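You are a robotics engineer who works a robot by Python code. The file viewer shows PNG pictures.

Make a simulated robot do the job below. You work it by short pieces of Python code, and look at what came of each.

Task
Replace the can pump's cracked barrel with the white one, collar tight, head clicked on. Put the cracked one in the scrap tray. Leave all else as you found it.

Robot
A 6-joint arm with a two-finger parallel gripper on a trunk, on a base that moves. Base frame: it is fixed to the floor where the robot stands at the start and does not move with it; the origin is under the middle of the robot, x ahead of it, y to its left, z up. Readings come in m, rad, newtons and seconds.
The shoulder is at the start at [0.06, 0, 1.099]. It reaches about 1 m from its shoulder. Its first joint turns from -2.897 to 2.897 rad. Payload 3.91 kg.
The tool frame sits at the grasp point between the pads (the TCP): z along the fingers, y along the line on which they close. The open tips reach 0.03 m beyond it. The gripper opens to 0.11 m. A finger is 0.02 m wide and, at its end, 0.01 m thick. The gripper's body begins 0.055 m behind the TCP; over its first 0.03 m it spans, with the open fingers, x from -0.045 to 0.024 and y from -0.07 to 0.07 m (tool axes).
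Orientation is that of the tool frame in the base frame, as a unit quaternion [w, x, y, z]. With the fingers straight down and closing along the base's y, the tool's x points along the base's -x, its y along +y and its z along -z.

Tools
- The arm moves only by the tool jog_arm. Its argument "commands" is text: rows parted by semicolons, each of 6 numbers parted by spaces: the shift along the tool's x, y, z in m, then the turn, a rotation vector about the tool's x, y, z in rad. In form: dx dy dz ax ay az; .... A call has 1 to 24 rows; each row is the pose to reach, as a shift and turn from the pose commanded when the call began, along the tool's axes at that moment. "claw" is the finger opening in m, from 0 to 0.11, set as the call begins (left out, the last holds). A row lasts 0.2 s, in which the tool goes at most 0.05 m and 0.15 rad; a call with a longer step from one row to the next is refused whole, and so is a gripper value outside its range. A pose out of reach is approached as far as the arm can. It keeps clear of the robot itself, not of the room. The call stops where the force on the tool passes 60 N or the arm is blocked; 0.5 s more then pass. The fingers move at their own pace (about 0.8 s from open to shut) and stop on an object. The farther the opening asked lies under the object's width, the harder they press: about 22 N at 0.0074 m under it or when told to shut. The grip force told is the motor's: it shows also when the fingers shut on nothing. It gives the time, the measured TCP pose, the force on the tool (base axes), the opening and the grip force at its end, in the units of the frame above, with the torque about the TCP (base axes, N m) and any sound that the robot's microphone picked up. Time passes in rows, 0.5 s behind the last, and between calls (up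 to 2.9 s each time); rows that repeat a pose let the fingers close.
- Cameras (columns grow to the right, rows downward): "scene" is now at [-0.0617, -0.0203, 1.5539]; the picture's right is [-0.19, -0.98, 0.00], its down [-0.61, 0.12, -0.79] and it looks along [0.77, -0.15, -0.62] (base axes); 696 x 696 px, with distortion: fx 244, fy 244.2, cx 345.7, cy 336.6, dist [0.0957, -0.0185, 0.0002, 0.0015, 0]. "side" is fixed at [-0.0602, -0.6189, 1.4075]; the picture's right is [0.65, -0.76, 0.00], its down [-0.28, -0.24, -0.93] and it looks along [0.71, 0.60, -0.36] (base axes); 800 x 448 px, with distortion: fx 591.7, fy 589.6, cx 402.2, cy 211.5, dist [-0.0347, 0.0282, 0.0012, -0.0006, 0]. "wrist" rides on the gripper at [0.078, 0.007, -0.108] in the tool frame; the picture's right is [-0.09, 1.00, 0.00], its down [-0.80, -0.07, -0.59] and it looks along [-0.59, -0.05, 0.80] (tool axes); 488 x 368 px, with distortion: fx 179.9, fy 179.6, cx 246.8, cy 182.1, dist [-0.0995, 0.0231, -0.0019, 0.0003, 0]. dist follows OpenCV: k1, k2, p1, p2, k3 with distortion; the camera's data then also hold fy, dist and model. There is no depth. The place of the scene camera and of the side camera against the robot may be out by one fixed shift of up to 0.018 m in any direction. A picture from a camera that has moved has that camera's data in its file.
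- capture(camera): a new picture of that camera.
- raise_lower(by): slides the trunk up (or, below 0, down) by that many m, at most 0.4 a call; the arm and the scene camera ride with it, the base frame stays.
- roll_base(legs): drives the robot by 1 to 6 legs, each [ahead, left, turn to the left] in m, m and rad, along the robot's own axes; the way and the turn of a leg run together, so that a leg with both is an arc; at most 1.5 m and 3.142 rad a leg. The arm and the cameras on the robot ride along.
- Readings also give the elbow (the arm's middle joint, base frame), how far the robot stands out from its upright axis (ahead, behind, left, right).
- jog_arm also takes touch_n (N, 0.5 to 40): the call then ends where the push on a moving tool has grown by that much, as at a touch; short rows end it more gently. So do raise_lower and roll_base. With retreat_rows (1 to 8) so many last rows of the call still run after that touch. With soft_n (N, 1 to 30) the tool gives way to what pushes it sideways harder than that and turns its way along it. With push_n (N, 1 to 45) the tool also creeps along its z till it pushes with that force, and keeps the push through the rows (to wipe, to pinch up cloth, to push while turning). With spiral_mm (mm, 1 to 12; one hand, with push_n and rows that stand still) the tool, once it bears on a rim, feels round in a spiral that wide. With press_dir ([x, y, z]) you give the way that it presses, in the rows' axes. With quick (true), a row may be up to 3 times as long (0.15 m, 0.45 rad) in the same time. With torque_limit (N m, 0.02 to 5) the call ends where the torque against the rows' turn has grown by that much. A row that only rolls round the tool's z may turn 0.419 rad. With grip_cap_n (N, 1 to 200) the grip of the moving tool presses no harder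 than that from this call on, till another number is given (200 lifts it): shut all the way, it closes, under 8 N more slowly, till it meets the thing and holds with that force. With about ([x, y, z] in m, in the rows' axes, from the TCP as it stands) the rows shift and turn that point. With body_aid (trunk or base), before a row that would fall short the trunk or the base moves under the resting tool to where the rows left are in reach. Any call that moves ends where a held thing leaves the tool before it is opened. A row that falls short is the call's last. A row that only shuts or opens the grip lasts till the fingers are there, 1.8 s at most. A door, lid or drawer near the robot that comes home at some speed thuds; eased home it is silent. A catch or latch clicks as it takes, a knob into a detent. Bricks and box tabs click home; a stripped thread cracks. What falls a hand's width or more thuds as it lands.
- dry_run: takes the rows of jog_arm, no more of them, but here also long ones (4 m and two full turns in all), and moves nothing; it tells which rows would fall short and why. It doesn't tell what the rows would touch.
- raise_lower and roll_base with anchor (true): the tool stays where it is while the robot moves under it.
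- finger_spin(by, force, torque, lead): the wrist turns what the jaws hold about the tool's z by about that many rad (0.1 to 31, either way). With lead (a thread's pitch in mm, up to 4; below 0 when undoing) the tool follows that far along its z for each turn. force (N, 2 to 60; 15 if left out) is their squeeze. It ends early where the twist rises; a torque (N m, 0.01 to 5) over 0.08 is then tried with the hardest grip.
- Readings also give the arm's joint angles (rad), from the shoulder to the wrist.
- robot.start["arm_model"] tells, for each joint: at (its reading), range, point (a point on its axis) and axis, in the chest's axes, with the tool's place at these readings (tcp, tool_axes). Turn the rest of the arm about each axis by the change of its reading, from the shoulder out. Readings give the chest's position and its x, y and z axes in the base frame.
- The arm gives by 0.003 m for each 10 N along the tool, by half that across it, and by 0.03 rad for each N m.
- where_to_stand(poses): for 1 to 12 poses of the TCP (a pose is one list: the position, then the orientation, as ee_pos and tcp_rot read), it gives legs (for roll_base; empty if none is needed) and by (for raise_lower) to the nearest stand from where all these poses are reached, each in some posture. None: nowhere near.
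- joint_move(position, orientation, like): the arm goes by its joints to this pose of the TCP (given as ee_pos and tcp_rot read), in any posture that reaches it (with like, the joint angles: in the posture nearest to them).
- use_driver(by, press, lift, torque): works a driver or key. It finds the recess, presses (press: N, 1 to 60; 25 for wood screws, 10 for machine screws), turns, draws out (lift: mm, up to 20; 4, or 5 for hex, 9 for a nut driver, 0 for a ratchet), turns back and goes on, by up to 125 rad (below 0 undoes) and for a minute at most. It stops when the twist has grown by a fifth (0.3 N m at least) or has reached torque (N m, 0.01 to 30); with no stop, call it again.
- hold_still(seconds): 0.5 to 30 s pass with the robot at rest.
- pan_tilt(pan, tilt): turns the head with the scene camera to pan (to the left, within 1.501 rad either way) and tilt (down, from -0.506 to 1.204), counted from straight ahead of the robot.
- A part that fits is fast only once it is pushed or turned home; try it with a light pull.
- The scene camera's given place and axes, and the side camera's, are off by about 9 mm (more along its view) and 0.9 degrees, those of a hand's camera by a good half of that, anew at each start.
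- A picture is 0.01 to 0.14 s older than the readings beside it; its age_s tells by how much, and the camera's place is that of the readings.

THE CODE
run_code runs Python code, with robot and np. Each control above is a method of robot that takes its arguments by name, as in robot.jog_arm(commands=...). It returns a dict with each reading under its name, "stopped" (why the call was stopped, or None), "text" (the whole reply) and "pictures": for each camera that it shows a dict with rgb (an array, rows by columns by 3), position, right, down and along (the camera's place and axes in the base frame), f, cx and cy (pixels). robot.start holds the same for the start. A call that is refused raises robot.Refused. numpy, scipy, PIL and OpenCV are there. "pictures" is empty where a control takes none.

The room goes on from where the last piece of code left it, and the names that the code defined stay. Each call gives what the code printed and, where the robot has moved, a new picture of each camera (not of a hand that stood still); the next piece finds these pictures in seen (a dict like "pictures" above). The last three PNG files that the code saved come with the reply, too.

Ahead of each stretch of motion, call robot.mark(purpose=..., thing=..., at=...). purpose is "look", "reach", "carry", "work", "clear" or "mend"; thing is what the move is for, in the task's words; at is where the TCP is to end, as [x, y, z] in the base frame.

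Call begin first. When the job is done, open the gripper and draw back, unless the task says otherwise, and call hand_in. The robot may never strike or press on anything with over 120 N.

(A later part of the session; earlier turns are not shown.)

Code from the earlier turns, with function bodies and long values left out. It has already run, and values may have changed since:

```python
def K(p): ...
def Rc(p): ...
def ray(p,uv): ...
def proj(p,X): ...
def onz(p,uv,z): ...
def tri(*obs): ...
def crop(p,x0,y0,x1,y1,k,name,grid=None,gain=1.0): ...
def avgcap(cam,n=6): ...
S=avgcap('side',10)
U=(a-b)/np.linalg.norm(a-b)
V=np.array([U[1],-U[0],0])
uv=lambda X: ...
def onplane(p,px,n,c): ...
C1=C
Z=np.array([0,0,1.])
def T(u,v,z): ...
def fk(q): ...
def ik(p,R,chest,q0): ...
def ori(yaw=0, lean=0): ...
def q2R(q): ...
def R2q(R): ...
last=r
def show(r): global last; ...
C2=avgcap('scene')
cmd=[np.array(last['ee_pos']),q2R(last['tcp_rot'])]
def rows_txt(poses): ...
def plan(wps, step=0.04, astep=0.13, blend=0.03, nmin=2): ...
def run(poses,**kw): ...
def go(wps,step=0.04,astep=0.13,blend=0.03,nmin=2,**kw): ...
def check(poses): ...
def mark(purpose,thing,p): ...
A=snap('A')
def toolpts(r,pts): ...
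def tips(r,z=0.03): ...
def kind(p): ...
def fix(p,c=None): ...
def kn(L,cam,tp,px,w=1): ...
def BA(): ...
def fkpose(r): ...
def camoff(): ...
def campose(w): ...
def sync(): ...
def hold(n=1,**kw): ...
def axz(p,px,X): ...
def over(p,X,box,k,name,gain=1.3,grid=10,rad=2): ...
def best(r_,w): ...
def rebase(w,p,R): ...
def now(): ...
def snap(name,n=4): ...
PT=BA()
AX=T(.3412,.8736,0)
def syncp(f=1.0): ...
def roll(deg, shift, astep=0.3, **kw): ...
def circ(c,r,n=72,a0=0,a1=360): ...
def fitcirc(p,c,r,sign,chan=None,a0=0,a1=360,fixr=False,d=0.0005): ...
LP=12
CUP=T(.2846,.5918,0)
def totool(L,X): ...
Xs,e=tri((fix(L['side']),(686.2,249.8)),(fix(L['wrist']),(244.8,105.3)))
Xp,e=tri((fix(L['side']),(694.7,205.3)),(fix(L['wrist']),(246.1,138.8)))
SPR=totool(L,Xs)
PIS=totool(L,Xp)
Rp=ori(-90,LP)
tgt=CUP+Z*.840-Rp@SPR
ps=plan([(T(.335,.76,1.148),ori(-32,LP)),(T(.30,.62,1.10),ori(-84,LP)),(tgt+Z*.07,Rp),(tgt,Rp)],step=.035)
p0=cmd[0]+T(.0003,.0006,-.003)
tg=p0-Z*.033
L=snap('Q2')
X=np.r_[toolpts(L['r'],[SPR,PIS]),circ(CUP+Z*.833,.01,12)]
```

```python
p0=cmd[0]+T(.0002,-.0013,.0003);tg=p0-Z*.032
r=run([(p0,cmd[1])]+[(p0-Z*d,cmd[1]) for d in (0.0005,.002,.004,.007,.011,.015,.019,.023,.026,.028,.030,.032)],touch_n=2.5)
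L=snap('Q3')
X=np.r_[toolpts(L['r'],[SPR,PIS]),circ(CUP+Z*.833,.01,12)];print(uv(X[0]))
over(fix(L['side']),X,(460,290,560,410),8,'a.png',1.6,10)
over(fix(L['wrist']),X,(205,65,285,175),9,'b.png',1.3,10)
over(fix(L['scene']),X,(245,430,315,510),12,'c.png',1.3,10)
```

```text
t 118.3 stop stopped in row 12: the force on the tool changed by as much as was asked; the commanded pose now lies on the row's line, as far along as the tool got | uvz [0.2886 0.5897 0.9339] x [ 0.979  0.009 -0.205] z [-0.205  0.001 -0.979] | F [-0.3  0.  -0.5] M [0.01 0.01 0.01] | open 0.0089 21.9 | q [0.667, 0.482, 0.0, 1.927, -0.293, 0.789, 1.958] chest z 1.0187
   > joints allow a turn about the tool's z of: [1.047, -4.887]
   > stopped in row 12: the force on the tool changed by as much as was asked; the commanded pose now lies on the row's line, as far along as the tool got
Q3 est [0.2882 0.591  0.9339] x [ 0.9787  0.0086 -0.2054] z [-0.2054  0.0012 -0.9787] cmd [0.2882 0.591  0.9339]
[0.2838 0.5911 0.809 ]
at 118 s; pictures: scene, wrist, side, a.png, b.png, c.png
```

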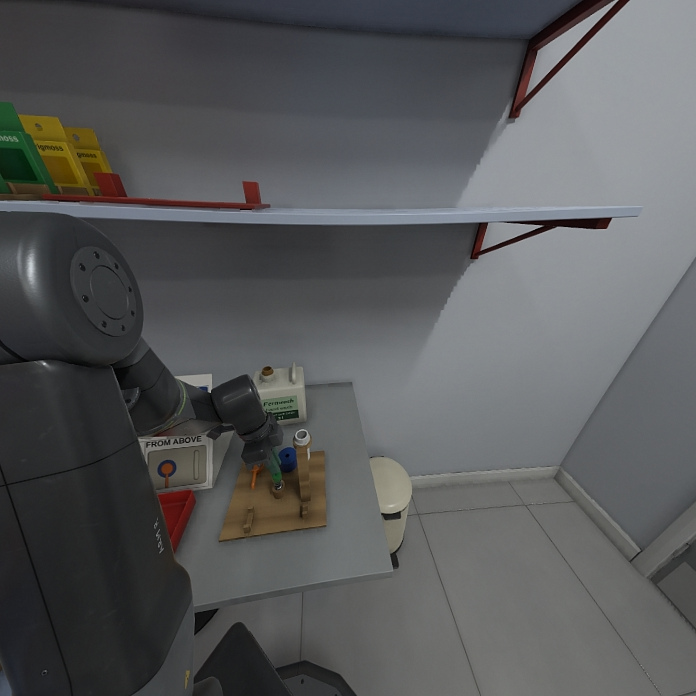

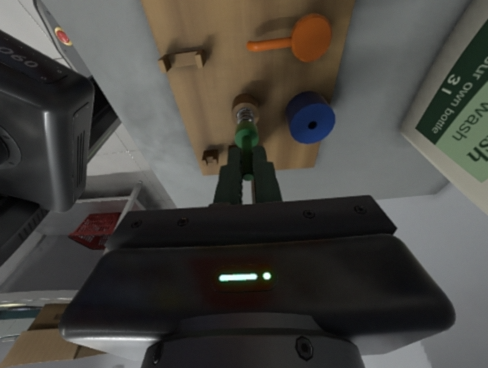

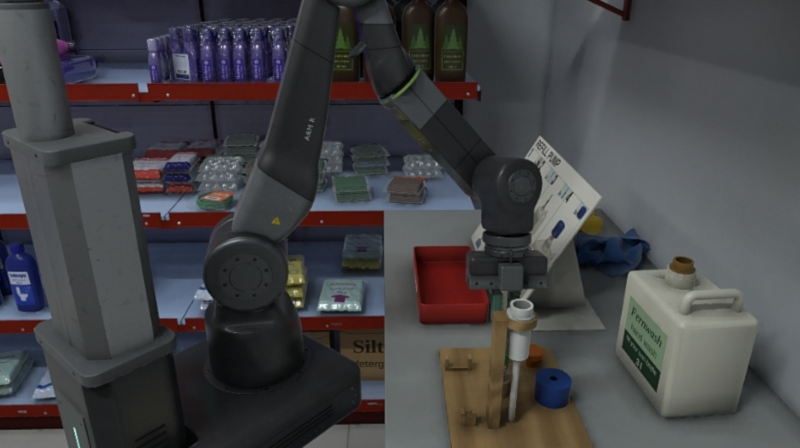

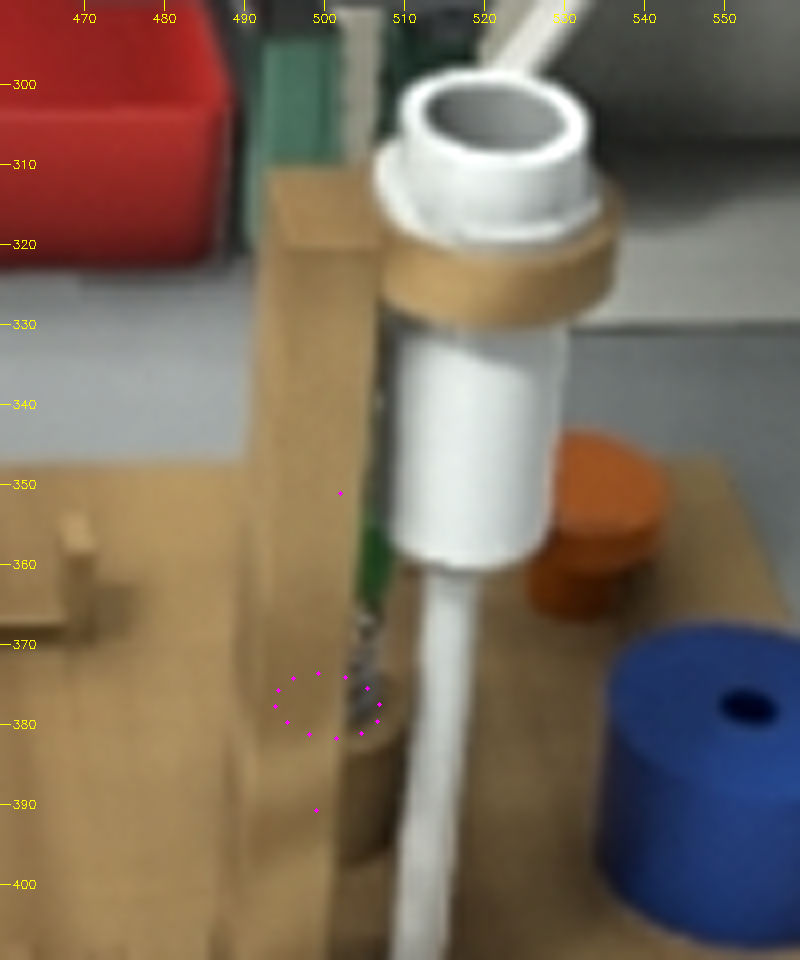

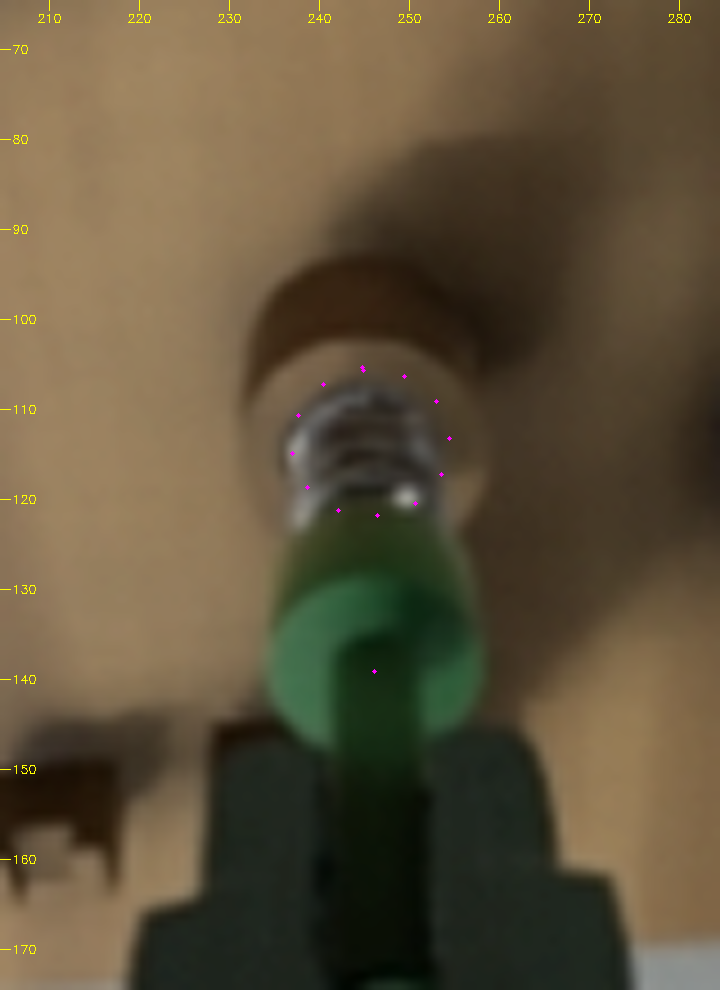

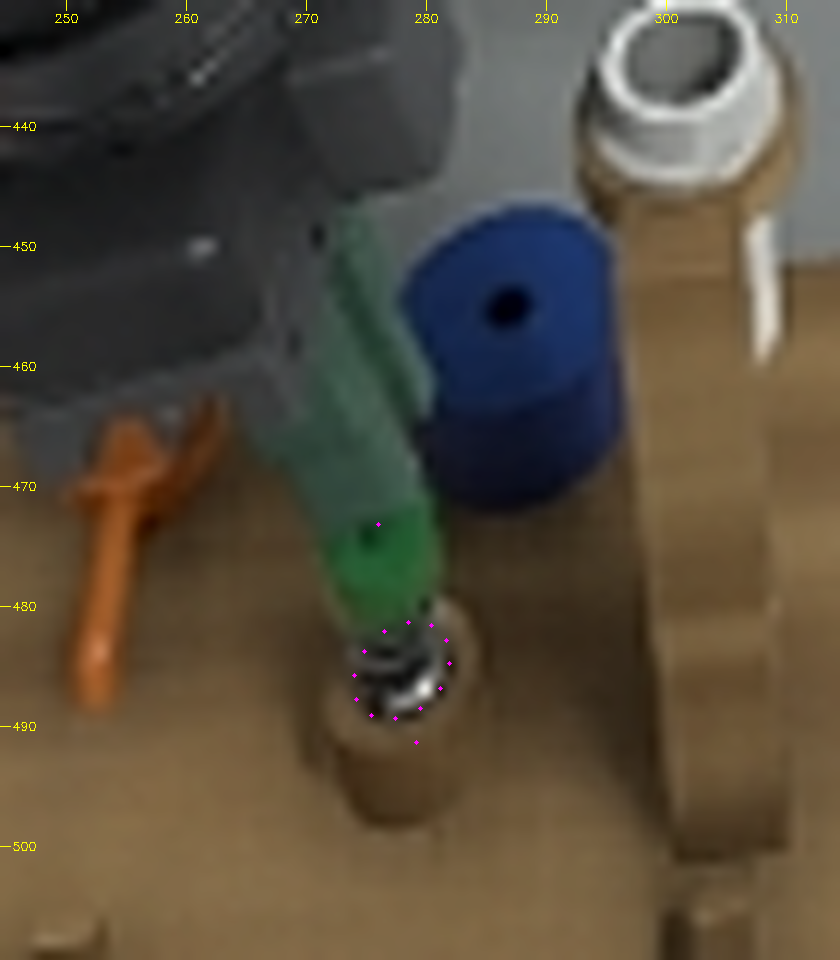

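```python
X,e=tri((fix(C1),(427.5,254)),(fix(C2),(638,216)));print('shelf corner',uv(X),e)
print('shelf low edge',uv(onplane(fix(C2),(250,223.5),V,.63)),uv(onplane(fix(C2),(160,219.5),V,.63)),'wrist top at A',uv(onplane(fix(A['scene']),(160,281),V,0.555)),A['p'][2]+.205)
Sn=fix(L['side']);WBAR=PT['barrel']+T(.0008,.0015,0)
print('white tip',axz(L['side'],(511,419),WBAR),'body bottom',axz(L['side'],(518,356),WBAR),'flange',axz(L['side'],(520.5,312.2),WBAR))
print('tray rim',[uv(tri((fix(S),a),(fix(A['scene']),b))[0]) for a,b in [((488.3,302),(191.5,489.5)),((419,304),(164,556)),((414,246),(13,578)),((471,246),(72,506))]])
ENV=dict(shelf=([-.42,.62,1.447],[1.1,1.03,1.465]),wall=([-1,1.022,0],[2,1.1,2]),table=([.025,.41,.78],[1.09,1.03,.80]),
 can=([.222,.812,.8],[.398,.945,.958]),handle=([.24,.835,.95],[.262,.935,.99]),stand=([.188,.55,.8],[.238,.62,.989]),
 plunger=([.27,.578,.8],[.298,.606,.932]),head=([.335,.595,.8],[.373,.675,.837]),collar=([.243,.64,.8],[.298,.696,.843]),
 trayA=([.503,.48,.8],[.512,.615,.836]),trayB=([.765,.48,.8],[.775,.615,.836]),trayC=([.503,.476,.8],[.775,.484,.836]),trayD=([.503,.607,.8],[.775,.615,.836]))
for i in range(10): ENV['card%d'%i]=([.46,.625+.0155*i,.8],[.83,.825,.8+.0265*(i+1)])
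def boxpts(lo,hi,n=(3,7,3)): return np.array(np.meshgrid(*[np.linspace(a,b,k) for a,b,k in zip(lo,hi,n)])).reshape(3,-1).T
def handpts(op):
    h=op/2
    return np.r_[boxpts([-.025,-.076,-.1],[.025,.076,-.055]),boxpts([-.046,-.018,-.1],[-.024,.018,-.058],(2,3,3)),boxpts([.06,-.02,-.14],[.105,.032,-.105],(3,3,3)),
      boxpts([-.01,h,-.055],[.01,h+.018,.01],(2,2,8)),boxpts([-.01,-h-.018,-.055],[.01,-h,.01],(2,2,8)),boxpts([-.01,h,.01],[.01,h+.01,.03],(2,2,3)),boxpts([-.01,-h-.01,.01],[.01,-h,.03],(2,2,3))]
M_=np.array([U,V,Z]).T
def clear(poses,op,held=None,skip=(),verbose=True):
    q=last['joint angles'];ch=np.array(last['chest position']);hp=handpts(op)
    for p,R in poses:
        q,e=ik(p,R,ch,q);_,_,J=fk(q);J=[j+ch for j in J]
        ax=np.cross(J[5]-J[4],R[:,2]);ax/=np.linalg.norm(ax)
        parts=dict(hand=(p+hp@R.T,0),wrist=(np.array([J[5]+ax*.03,J[5]-ax*.03,J[5]+R[:,2]*.05,J[5]+R[:,2]*.09]),.046),fore=(np.linspace(J[4],J[5],8),.043),elbow=(np.array([J[3]]),.075))
        if held is not None: parts['held']=(p+held[0]@R.T,held[1])
        out=[]
        for n,(P,rad) in parts.items():
            P=P@M_;d=min((float((np.linalg.norm(np.maximum(0,np.maximum(np.array(lo)-P,P-np.array(hi))),axis=1)-rad).min()),k) for k,(lo,hi) in ENV.items() if (n,k) not in skip)
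            out.append('%s-%s %d'%(n,d[1],d[0]*1000))
        print(uv(p).round(3),q[[0,1,3,4,5,6]].round(2),'' if e<1e-3 else 'IK!',' | '.join(out))
    print(robot.dry_run(commands=rows_txt(poses))['text'])
LB=40
def barrel_tcp(axis,ztop,R): return axis*[1,1,0]+Z*(ztop-.0075)-R@np.array([.0058,0,.03])
BG=barrel_tcp(AX,1.004,ori(0,LB));print(uv(BG))
ps=plan([(cmd[0]+T(.006,0,.06),cmd[1]),(T(.315,.66,1.06),ori(-65,18)),(T(.341,.79,1.075),ori(-10,36)),(BG+T(0,-.012,.03),ori(0,LB)),(BG+T(0,-.004,.014),ori(0,LB))],step=.035)
print(len(ps));clear(ps,.05)
```

```text
shelf corner [-0.4024  0.6279  1.4531] [0.0002, 0.0002]
shelf low edge [0.2631 0.63   1.4523] [0.3904 0.63   1.4536] wrist top at A [0.3772 0.555  1.3813] 1.3478396927646885
white tip [0.214  0.5956 0.8144] body bottom [0.2136 0.5971 0.9229] flange [0.2141 0.5952 0.9919]
tray rim [array([0.4925, 0.6051, 0.8443]), array([0.4866, 0.4767, 0.8457]), array([0.741 , 0.4798, 0.8462]), array([0.7424, 0.607 , 0.8435])]
[0.3412 0.8588 1.0232]
18
[0.289 0.591 0.946] [ 0.67  0.45  1.92 -0.28  0.82  1.95]  hand-plunger 9 | wrist-stand 56 | fore-stand 140 | elbow-shelf 189
[0.292 0.591 0.972] [ 0.66  0.4   1.89 -0.26  0.91  1.92]  hand-plunger 13 | wrist-stand 77 | fore-stand 164 | elbow-shelf 211
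[0.296 0.599 0.999] [ 0.64  0.36  1.84 -0.26  0.98  1.87]  hand-plunger 35 | wrist-stand 101 | fore-shelf 181 | elbow-shelf 226
[0.302 0.616 1.018] [ 0.62  0.36  1.79 -0.29  1.02  1.79]  hand-stand 41 | wrist-stand 121 | fore-shelf 167 | elbow-shelf 229
[0.307 0.635 1.036] [ 0.61  0.36  1.74 -0.32  1.05  1.69]  hand-stand 47 | wrist-stand 140 | fore-shelf 152 | elbow-shelf 229
[0.313 0.653 1.052] [ 0.59  0.36  1.69 -0.35  1.07  1.59]  hand-stand 58 | wrist-shelf 144 | fore-shelf 139 | elbow-shelf 228
[0.317 0.67  1.061] [ 0.59  0.37  1.66 -0.38  1.04  1.5 ]  hand-stand 70 | wrist-shelf 137 | fore-shelf 132 | elbow-shelf 226
[0.32  0.686 1.063] [ 0.58  0.38  1.66 -0.41  0.98  1.41]  hand-stand 83 | wrist-card9 137 | fore-shelf 132 | elbow-shelf 222
[0.323 0.702 1.065] [ 0.58  0.39  1.66 -0.44  0.92  1.33]  hand-card9 78 | wrist-card9 131 | fore-shelf 133 | elbow-shelf 219
[0.326 0.717 1.067] [ 0.59  0.4   1.65 -0.47  0.85  1.24]  hand-card9 71 | wrist-card9 125 | fore-shelf 133 | elbow-shelf 215
[0.33  0.733 1.068] [ 0.59  0.41  1.65 -0.49  0.78  1.14]  hand-card9 66 | wrist-card9 120 | fore-shelf 133 | elbow-shelf 210
[0.333 0.749 1.07 ] [ 0.6   0.42  1.64 -0.49  0.71  1.03]  hand-card9 62 | wrist-card9 116 | fore-shelf 133 | elbow-shelf 205
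[0.336 0.765 1.072] [ 0.62  0.43  1.62 -0.49  0.64  0.91]  hand-card9 58 | wrist-card9 112 | fore-shelf 133 | elbow-shelf 199
[0.339 0.781 1.073] [ 0.63  0.45  1.6  -0.46  0.57  0.78]  hand-card9 55 | wrist-card9 109 | fore-shelf 133 | elbow-shelf 192
[0.341 0.804 1.069] [ 0.65  0.49  1.57 -0.4   0.5   0.62]  hand-card9 49 | wrist-card9 102 | fore-shelf 134 | elbow-shelf 177
[0.341 0.833 1.057] [ 0.67  0.55  1.51 -0.31  0.43  0.45]  hand-card9 44 | wrist-card9 95 | fore-shelf 138 | elbow-shelf 153
[0.341 0.851 1.045] [ 0.69  0.6   1.47 -0.25  0.4   0.34]  hand-card9 43 | wrist-card9 91 | fore-shelf 140 | elbow-shelf 137
[0.341 0.855 1.037] [ 0.69  0.61  1.47 -0.26  0.38  0.35]  hand-card9 42 | wrist-card9 87 | fore-card9 137 | elbow-shelf 131
every row is in reach
at 118 s; pictures: scene, wrist, side
```

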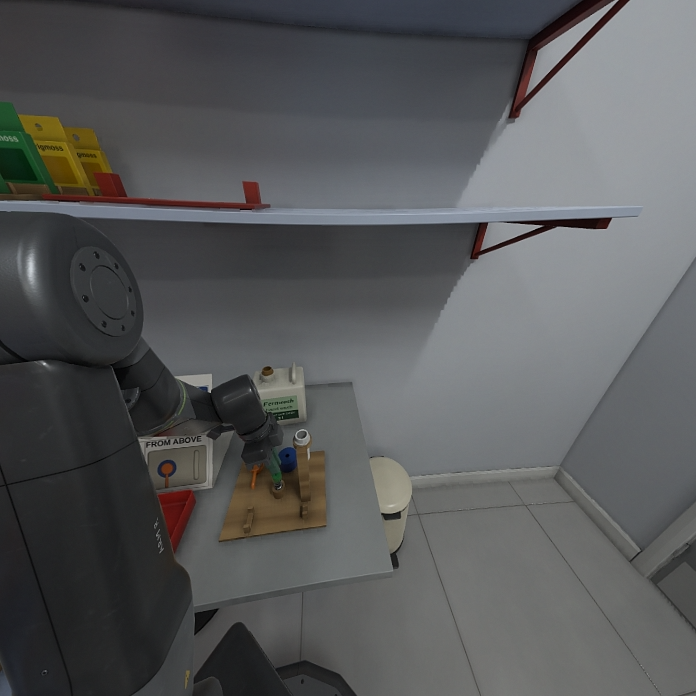

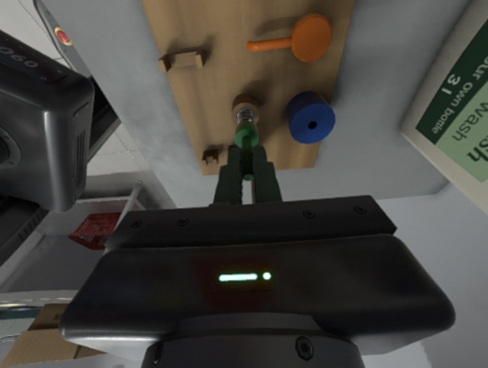

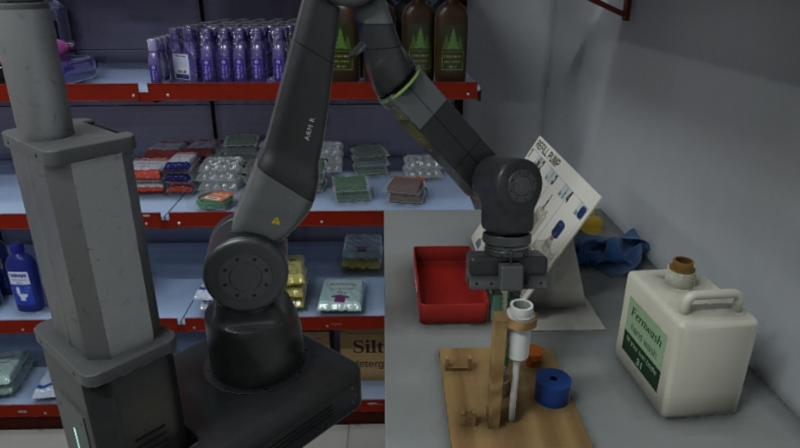

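```python
ENV.update(trayA=([.488,.476,.8],[.505,.612,.844]),trayB=([.735,.476,.8],[.76,.612,.844]),trayC=([.488,.474,.8],[.76,.484,.844]),trayD=([.488,.603,.8],[.76,.613,.844]))
mark('clear','plunger',cmd[0]+Z*.06)
r=hold(1,claw=0.05)
L=snap('plrel')
mark('reach','cracked barrel',BG)
r=run(ps)
L=snap('R')
X=np.r_[circ(AX+Z*1.004,.0145,12)]
over(fix(L['side']),np.r_[tips(L['r'])[:10],X],(630,190,740,310),8,'a.png',1.6,10)
over(fix(L['wrist']),np.r_[tips(L['r']),X],(195,95,295,195),9,'b.png',1.2,10)
crop(L['scene'],200,335,360,555,4,'c.png',20,1.3)
```

```text
t 119.7 stop None | uvz [0.2911 0.5914 0.9318] x [ 0.978 -0.001 -0.208] z [-0.208 -0.001 -0.978] | F [0.5 0.3 0.3] M [0. 0. 0.] | open 0.0497 0.0 | q [0.663, 0.485, 0.0, 1.927, -0.295, 0.787, 1.955] chest z 1.0187
   > mean force: [0.02, -0.27, 0.39]
   > joints allow a turn about the tool's z of: [1.047, -4.887]
   err mm [ 3.   0.4 -2.1] rad [ 0.0042 -0.0031  0.0085]
plrel est [0.29   0.5918 0.9325] x [ 0.978  -0.0006 -0.2084] z [-0.2084 -0.0012 -0.978 ] cmd [0.2882 0.591  0.9339]
t 124.3 stop None | uvz [0.3455 0.8533 1.0366] x [-0.006 -0.767 -0.642] z [ 0.002  0.642 -0.767] | F [-0.6 -0.1 -1.2] M [ 0.01 -0.03 -0.01] | open 0.0497 0.0 | q [0.682, 0.616, 0.0, 1.464, -0.264, 0.379, 0.354] chest z 1.0187
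   > joints allow a turn about the tool's z of: [2.618, -3.316]
   err mm [ 4.3 -1.4 -0.6] rad [ 0.0009 -0.0026  0.0057]
R est [0.3455 0.8547 1.0366] x [-0.006  -0.7666 -0.6421] z [ 0.0017  0.6421 -0.7666] cmd [0.3412 0.8548 1.0372]
at 124 s; pictures: scene, wrist, side, a.png, b.png, c.png
```

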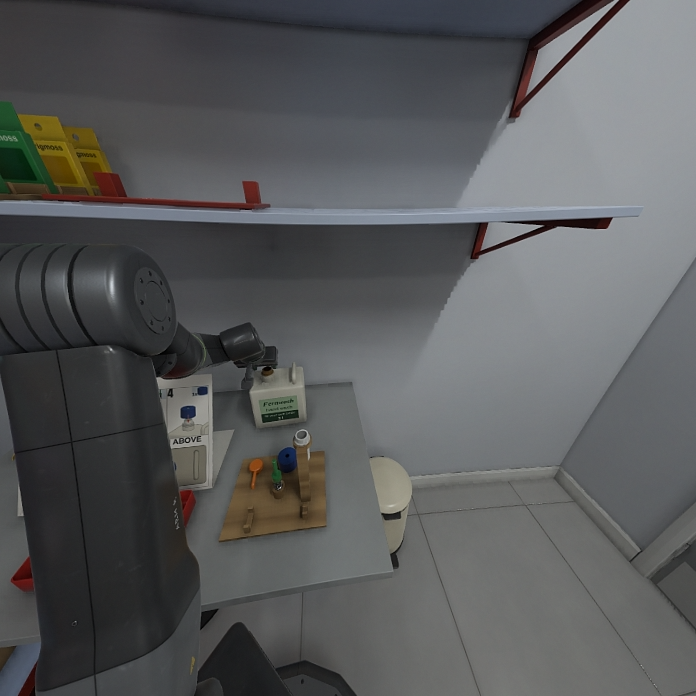

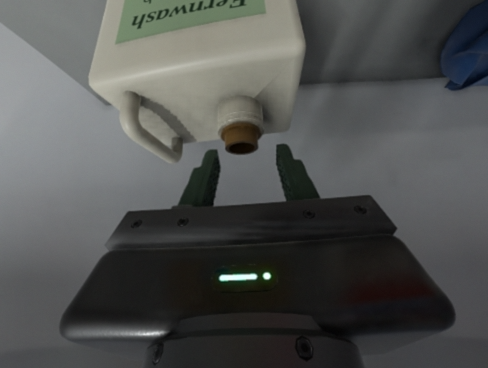

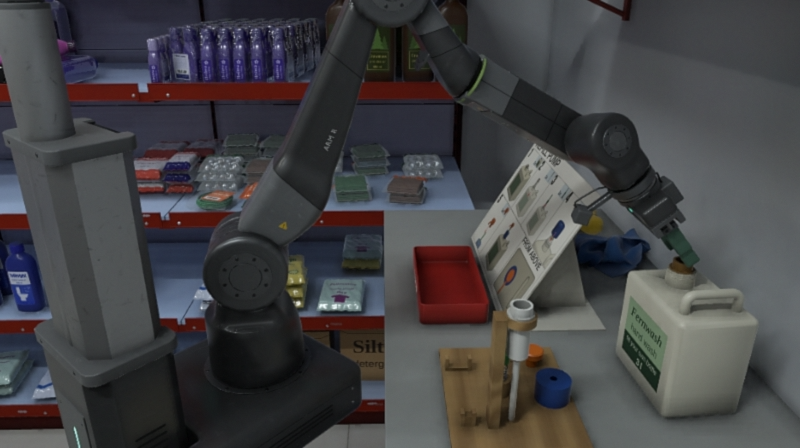

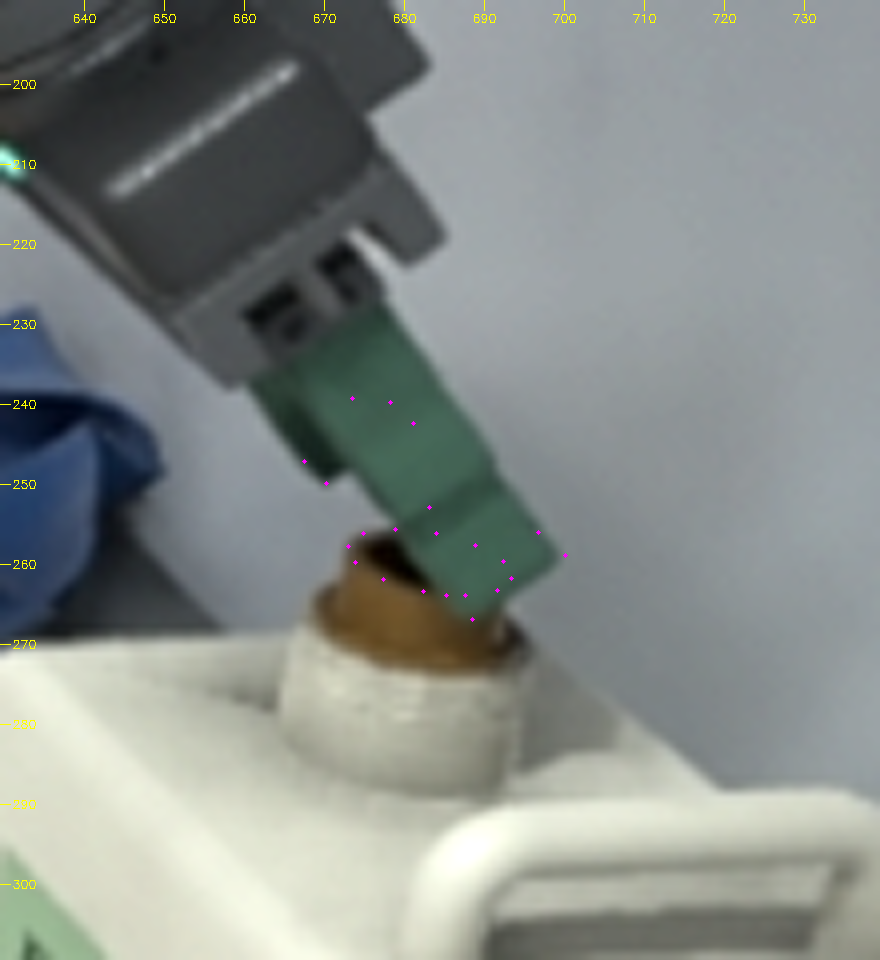

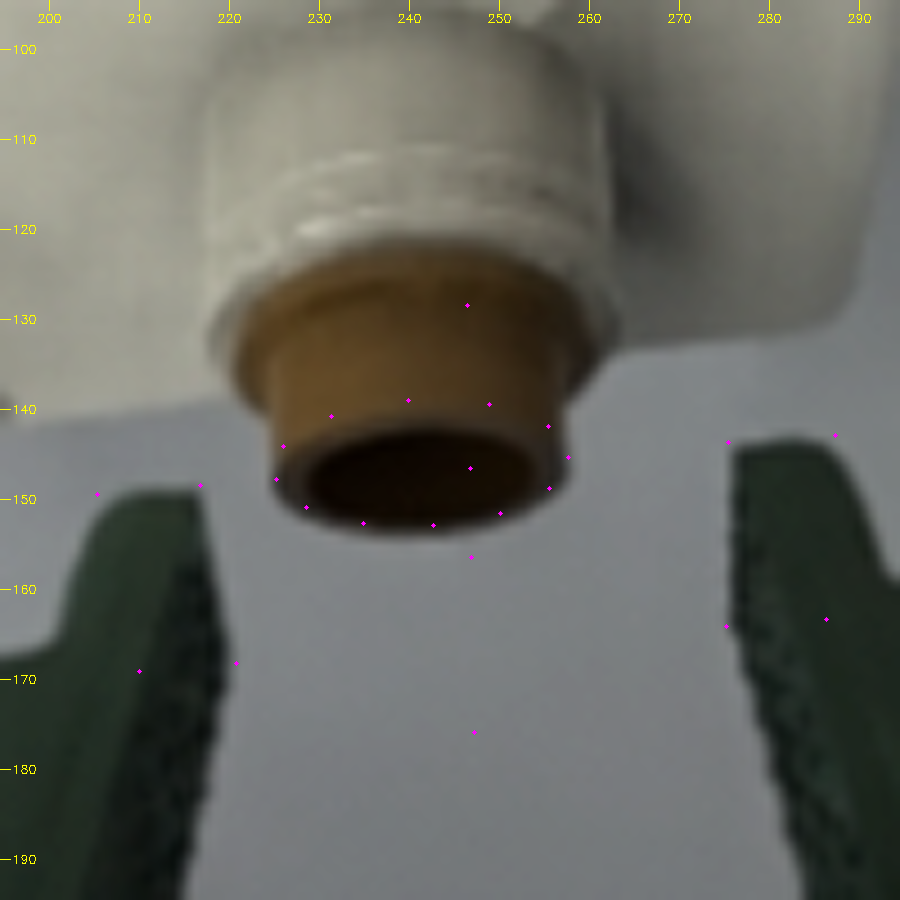

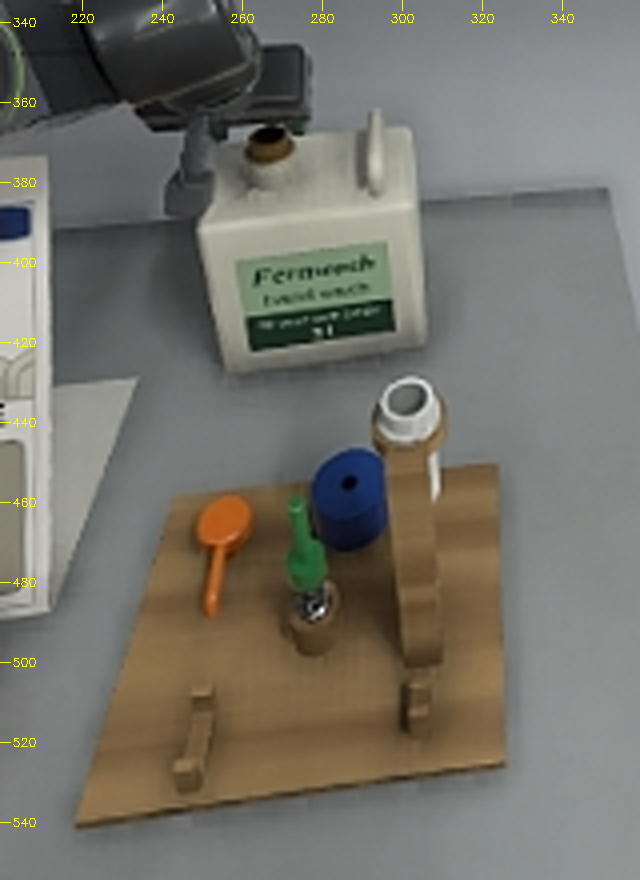

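```python
syncp(0.8)
r=go([(BG+Z*.0004,ori(0,LB))],step=.006,touch_n=4)
L=snap('R2')
X=np.r_[circ(AX+Z*1.004,.0145,12)]
over(fix(L['wrist']),np.r_[tips(L['r']),X],(195,95,295,195),9,'c.png',1.2,10)
if not r['stopped'] and abs(uv(L['p']-BG)[0])<.0015:
    r=hold(1,claw=0.0)
    L=snap('oldgrip')
over(fix(L['side']),np.r_[tips(L['r'])[:10],X],(630,190,740,310),8,'a.png',1.6,10)
over(fix(L['wrist']),np.r_[tips(L['r']),X],(195,95,295,195),9,'b.png',1.2,10)
```

```text
t 125.5 stop None | uvz [0.3415 0.8574 1.0236] x [-0.006 -0.768 -0.641] z [ 0.001  0.641 -0.768] | F [-0.3 -0.8  0.9] M [ 0.01  0.01 -0.01] | open 0.0497 0.0 | q [0.691, 0.642, 0.0, 1.464, -0.264, 0.353, 0.351] chest z 1.0187
   > joints allow a turn about the tool's z of: [2.618, -3.316]
   err mm [ 0.3 -1.3 -0. ] rad [ 0.0027 -0.0034  0.0054]
R2 est [0.3416 0.8587 1.0233] x [-0.0063 -0.7677 -0.6407] z [ 0.0009  0.6407 -0.7677] cmd [0.3412 0.8588 1.0236]
t 126.7 stop None | uvz [0.3416 0.8574 1.0241] x [-0.008 -0.767 -0.641] z [ 0.004  0.641 -0.767] | F [ 0.4 -0.3  1.8] M [ 0.    0.   -0.03] | open 0.029 22.0 | q [0.691, 0.642, 0.0, 1.463, -0.26, 0.356, 0.347] chest z 1.0188
   > mean force: [0.25, -0.28, 1.05]
   > joints allow a turn about the tool's z of: [2.618, -3.316]
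   err mm [ 0.4 -1.3  0.5] rad [ 0.002  -0.0018  0.0088]
oldgrip est [0.3417 0.859  1.0235] x [-0.0079 -0.7673 -0.6412] z [ 0.0043  0.6412 -0.7674] cmd [0.3412 0.8588 1.0236]
at 127 s; pictures: scene, wrist, side, c.png, a.png, b.png
```

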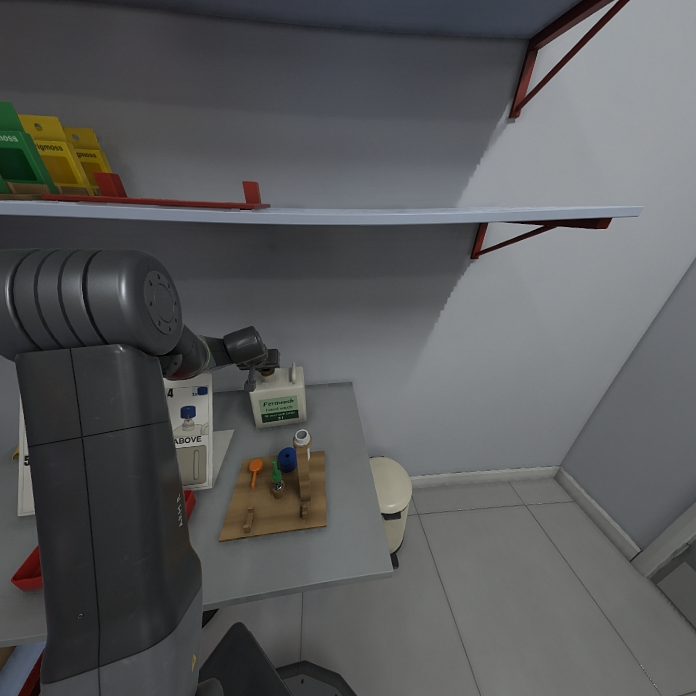

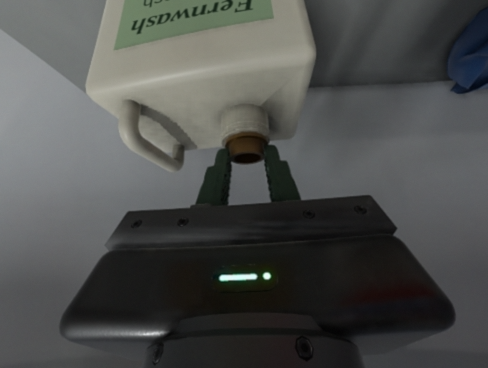

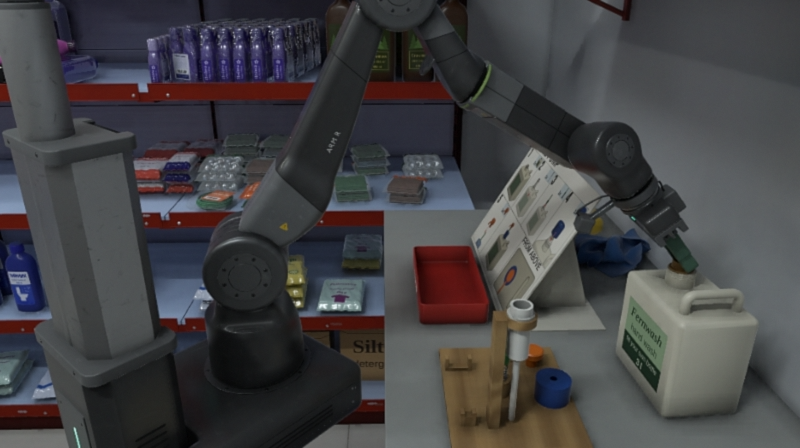

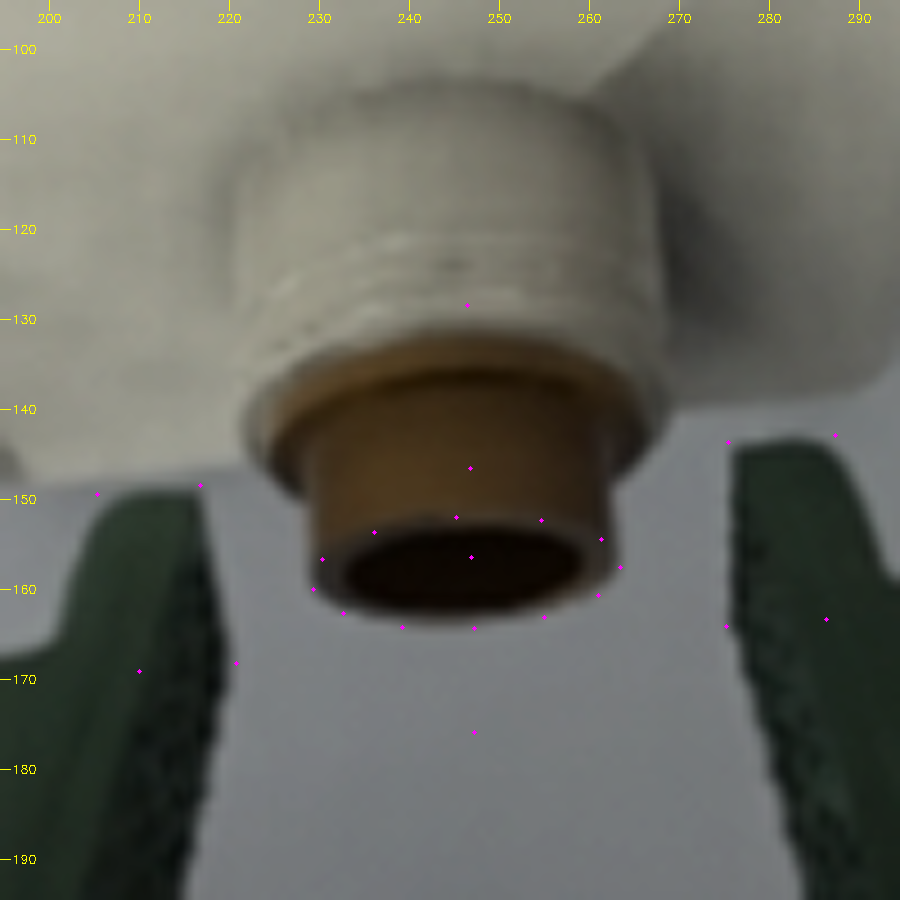

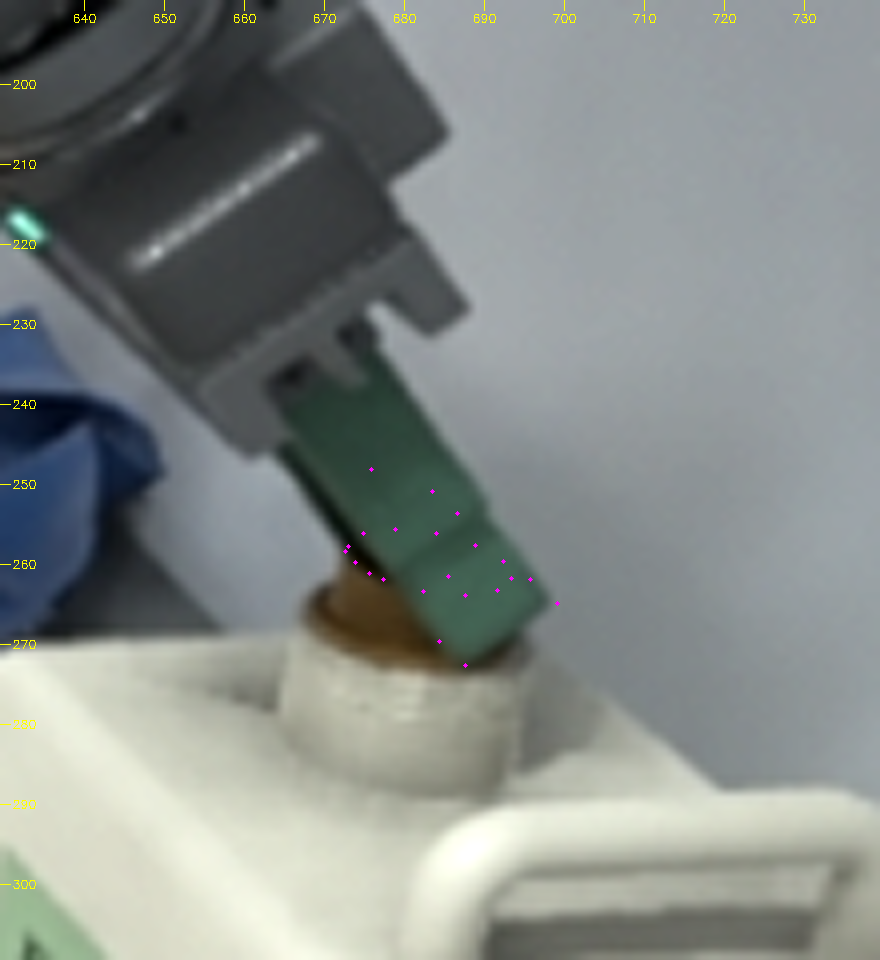

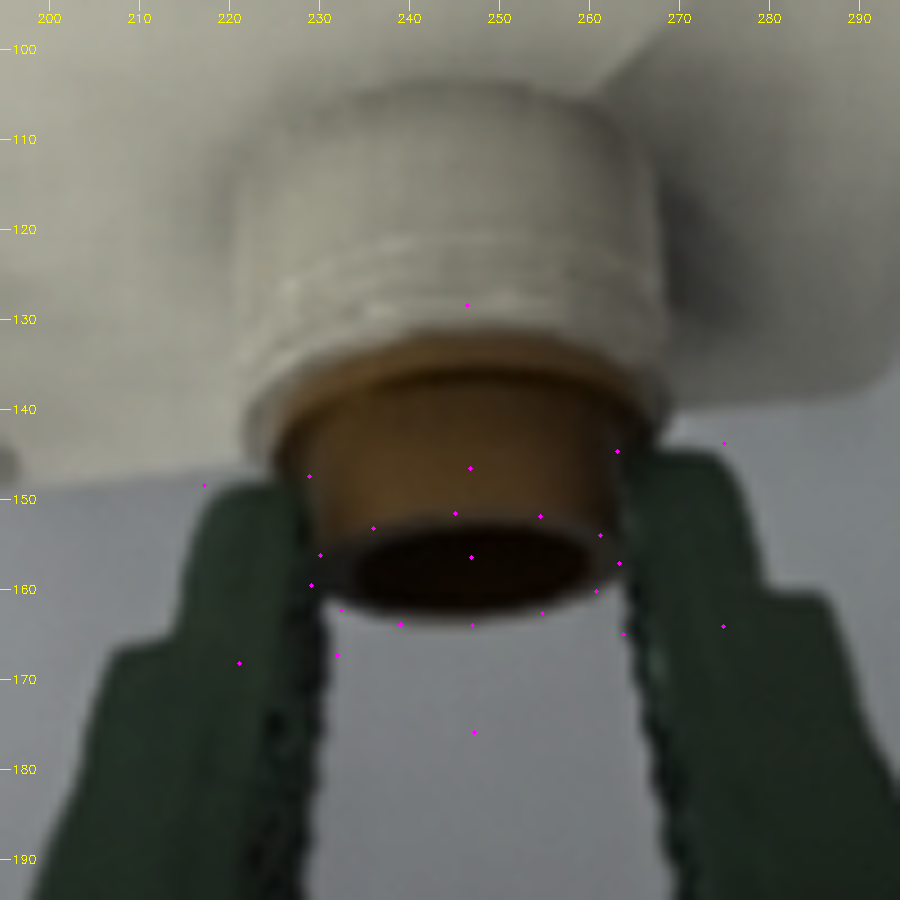

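```python
clear([(cmd[0]+Z*d,cmd[1]) for d in (.05,.1,.15,.19)],.029)
mark('carry','cracked barrel',T(.52,.545,.845))
r=go([(cmd[0]+Z*.08,cmd[1])],step=.008,touch_n=8)
L=snap('S1')
crop(L['side'],630,140,750,310,6,'a.png',10,1.6)
crop(L['wrist'],195,65,295,185,8,'b.png',10,1.4)
```

```text
[0.341 0.859 1.074] [ 0.69  0.58  1.4  -0.21  0.48  0.3 ]  hand-card9 55 | wrist-card9 107 | fore-shelf 124 | elbow-shelf 143
[0.341 0.859 1.124] [ 0.69  0.53  1.32 -0.17  0.61  0.25]  hand-card9 94 | wrist-shelf 116 | fore-shelf 95 | elbow-shelf 161
[0.341 0.859 1.174] [ 0.69  0.49  1.22 -0.14  0.74  0.22]  hand-card9 131 | wrist-shelf 67 | fore-shelf 62 | elbow-shelf 175
[0.341 0.859 1.214] [ 0.69  0.47  1.14 -0.13  0.85  0.2 ]  hand-shelf 127 | wrist-shelf 27 | fore-shelf 33 | elbow-shelf 182
every row is in reach
t 130.5 stop None | uvz [0.3431 0.8578 1.1029] x [-0.007 -0.769 -0.639] z [ 0.     0.639 -0.769] | F [-0.3  0.3  0.4] M [0.01 0.02 0.01] | open 0.029 22.5 | q [0.688, 0.546, 0.0, 1.347, -0.173, 0.565, 0.253] chest z 1.0187
   > joints allow a turn about the tool's z of: [2.793, -3.142]
   err mm [ 1.9 -1.  -0.7] rad [ 0.005  -0.0044  0.0059]
S1 est [0.3423 0.859  1.1033] x [-0.0073 -0.7692 -0.6389] z [ 0.0004  0.639  -0.7692] cmd [0.3412 0.8588 1.1036]
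at 130 s; pictures: scene, wrist, side, a.png, b.png
```

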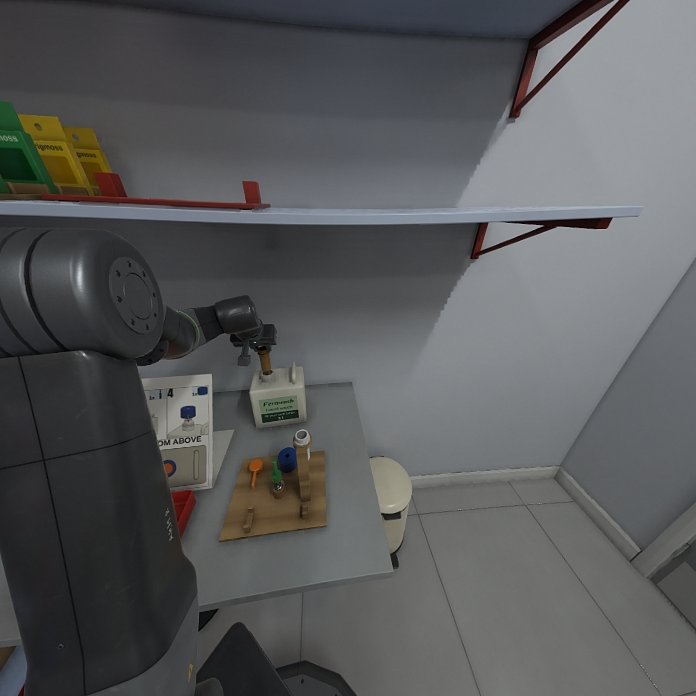

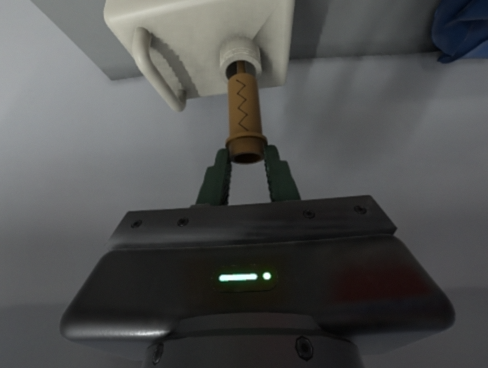

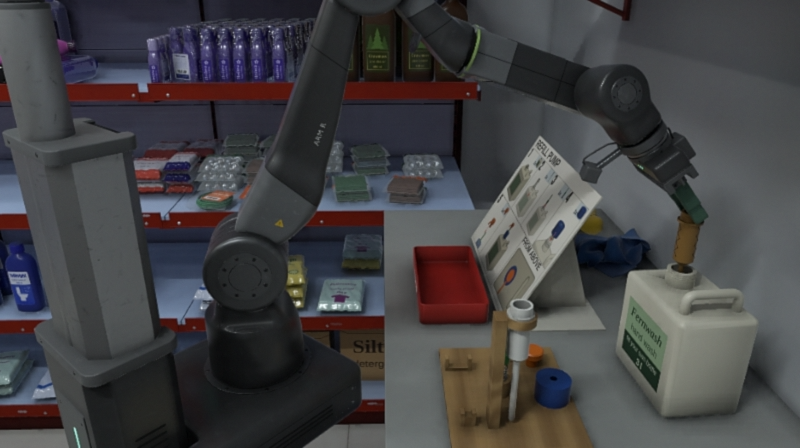

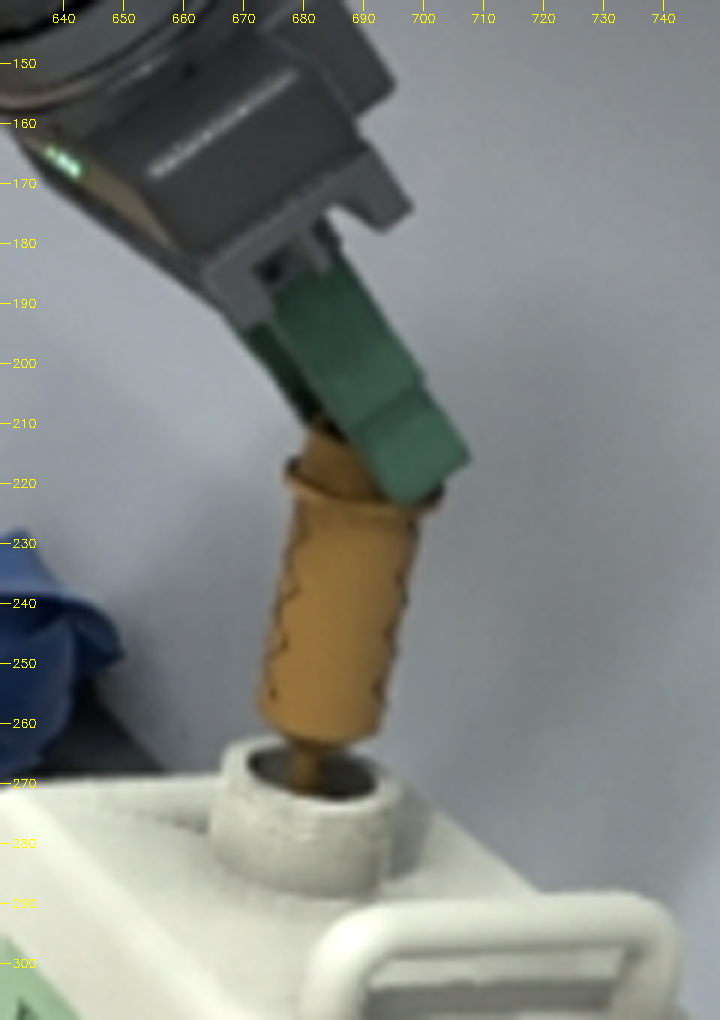

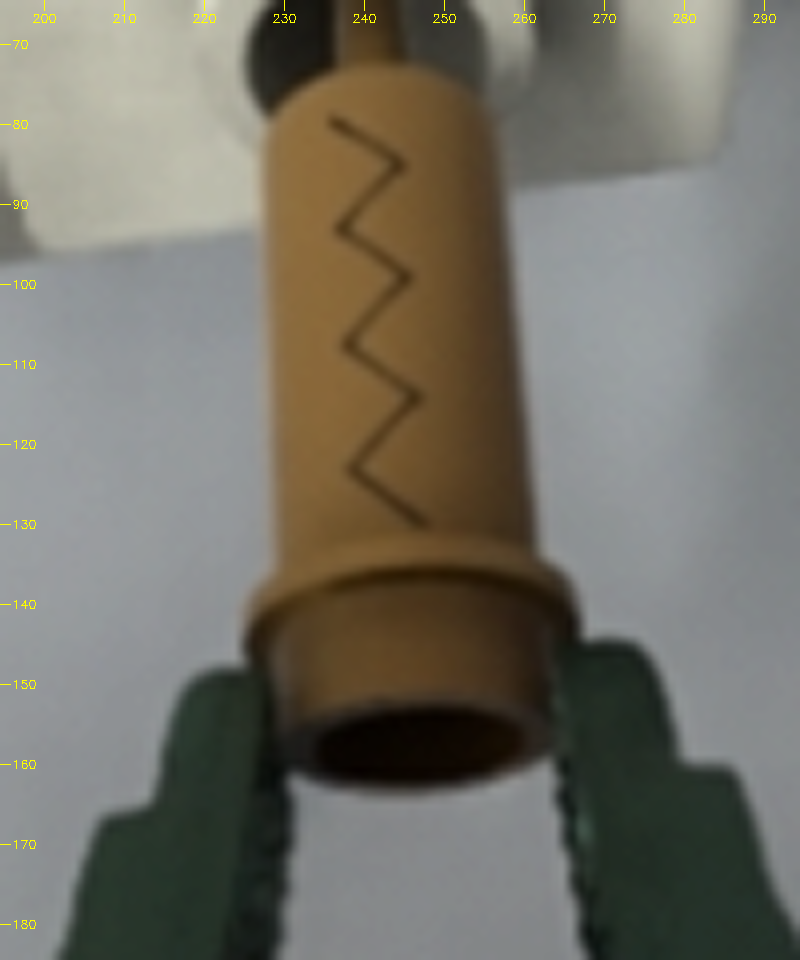

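```python
r=go([(cmd[0]+Z*.107,cmd[1])],step=.018)
L=snap('S2')
over(fix(L['side']),circ(AX+Z*.989,.0155,12),(630,130,750,300),6,'a.png',1.6,10)
over(fix(L['wrist']),circ(AX+Z*.989,.0155,12),(195,0,295,175),6,'b.png',1.4,10)
crop(L['scene'],120,195,330,405,5,'c.png',20,1.4)
```

```text
t 132.5 stop None | uvz [0.3425 0.8587 1.2105] x [-0.007 -0.769 -0.639] z [ 0.     0.639 -0.769] | F [-0.5 -0.5 -0.1] M [-0.02  0.01  0.  ] | open 0.029 22.0 | q [0.686, 0.476, 0.0, 1.133, -0.124, 0.846, 0.19] chest z 1.0187
   > joints allow a turn about the tool's z of: [2.793, -3.142]
   err mm [ 1.3 -0.  -0.1] rad [ 0.005  -0.0044  0.0059]
S2 est [0.3427 0.8594 1.2106] x [-0.0073 -0.7692 -0.6389] z [ 0.0004  0.639  -0.7692] cmd [0.3412 0.8588 1.2106]
at 133 s; pictures: scene, wrist, side, a.png, b.png, c.png
```

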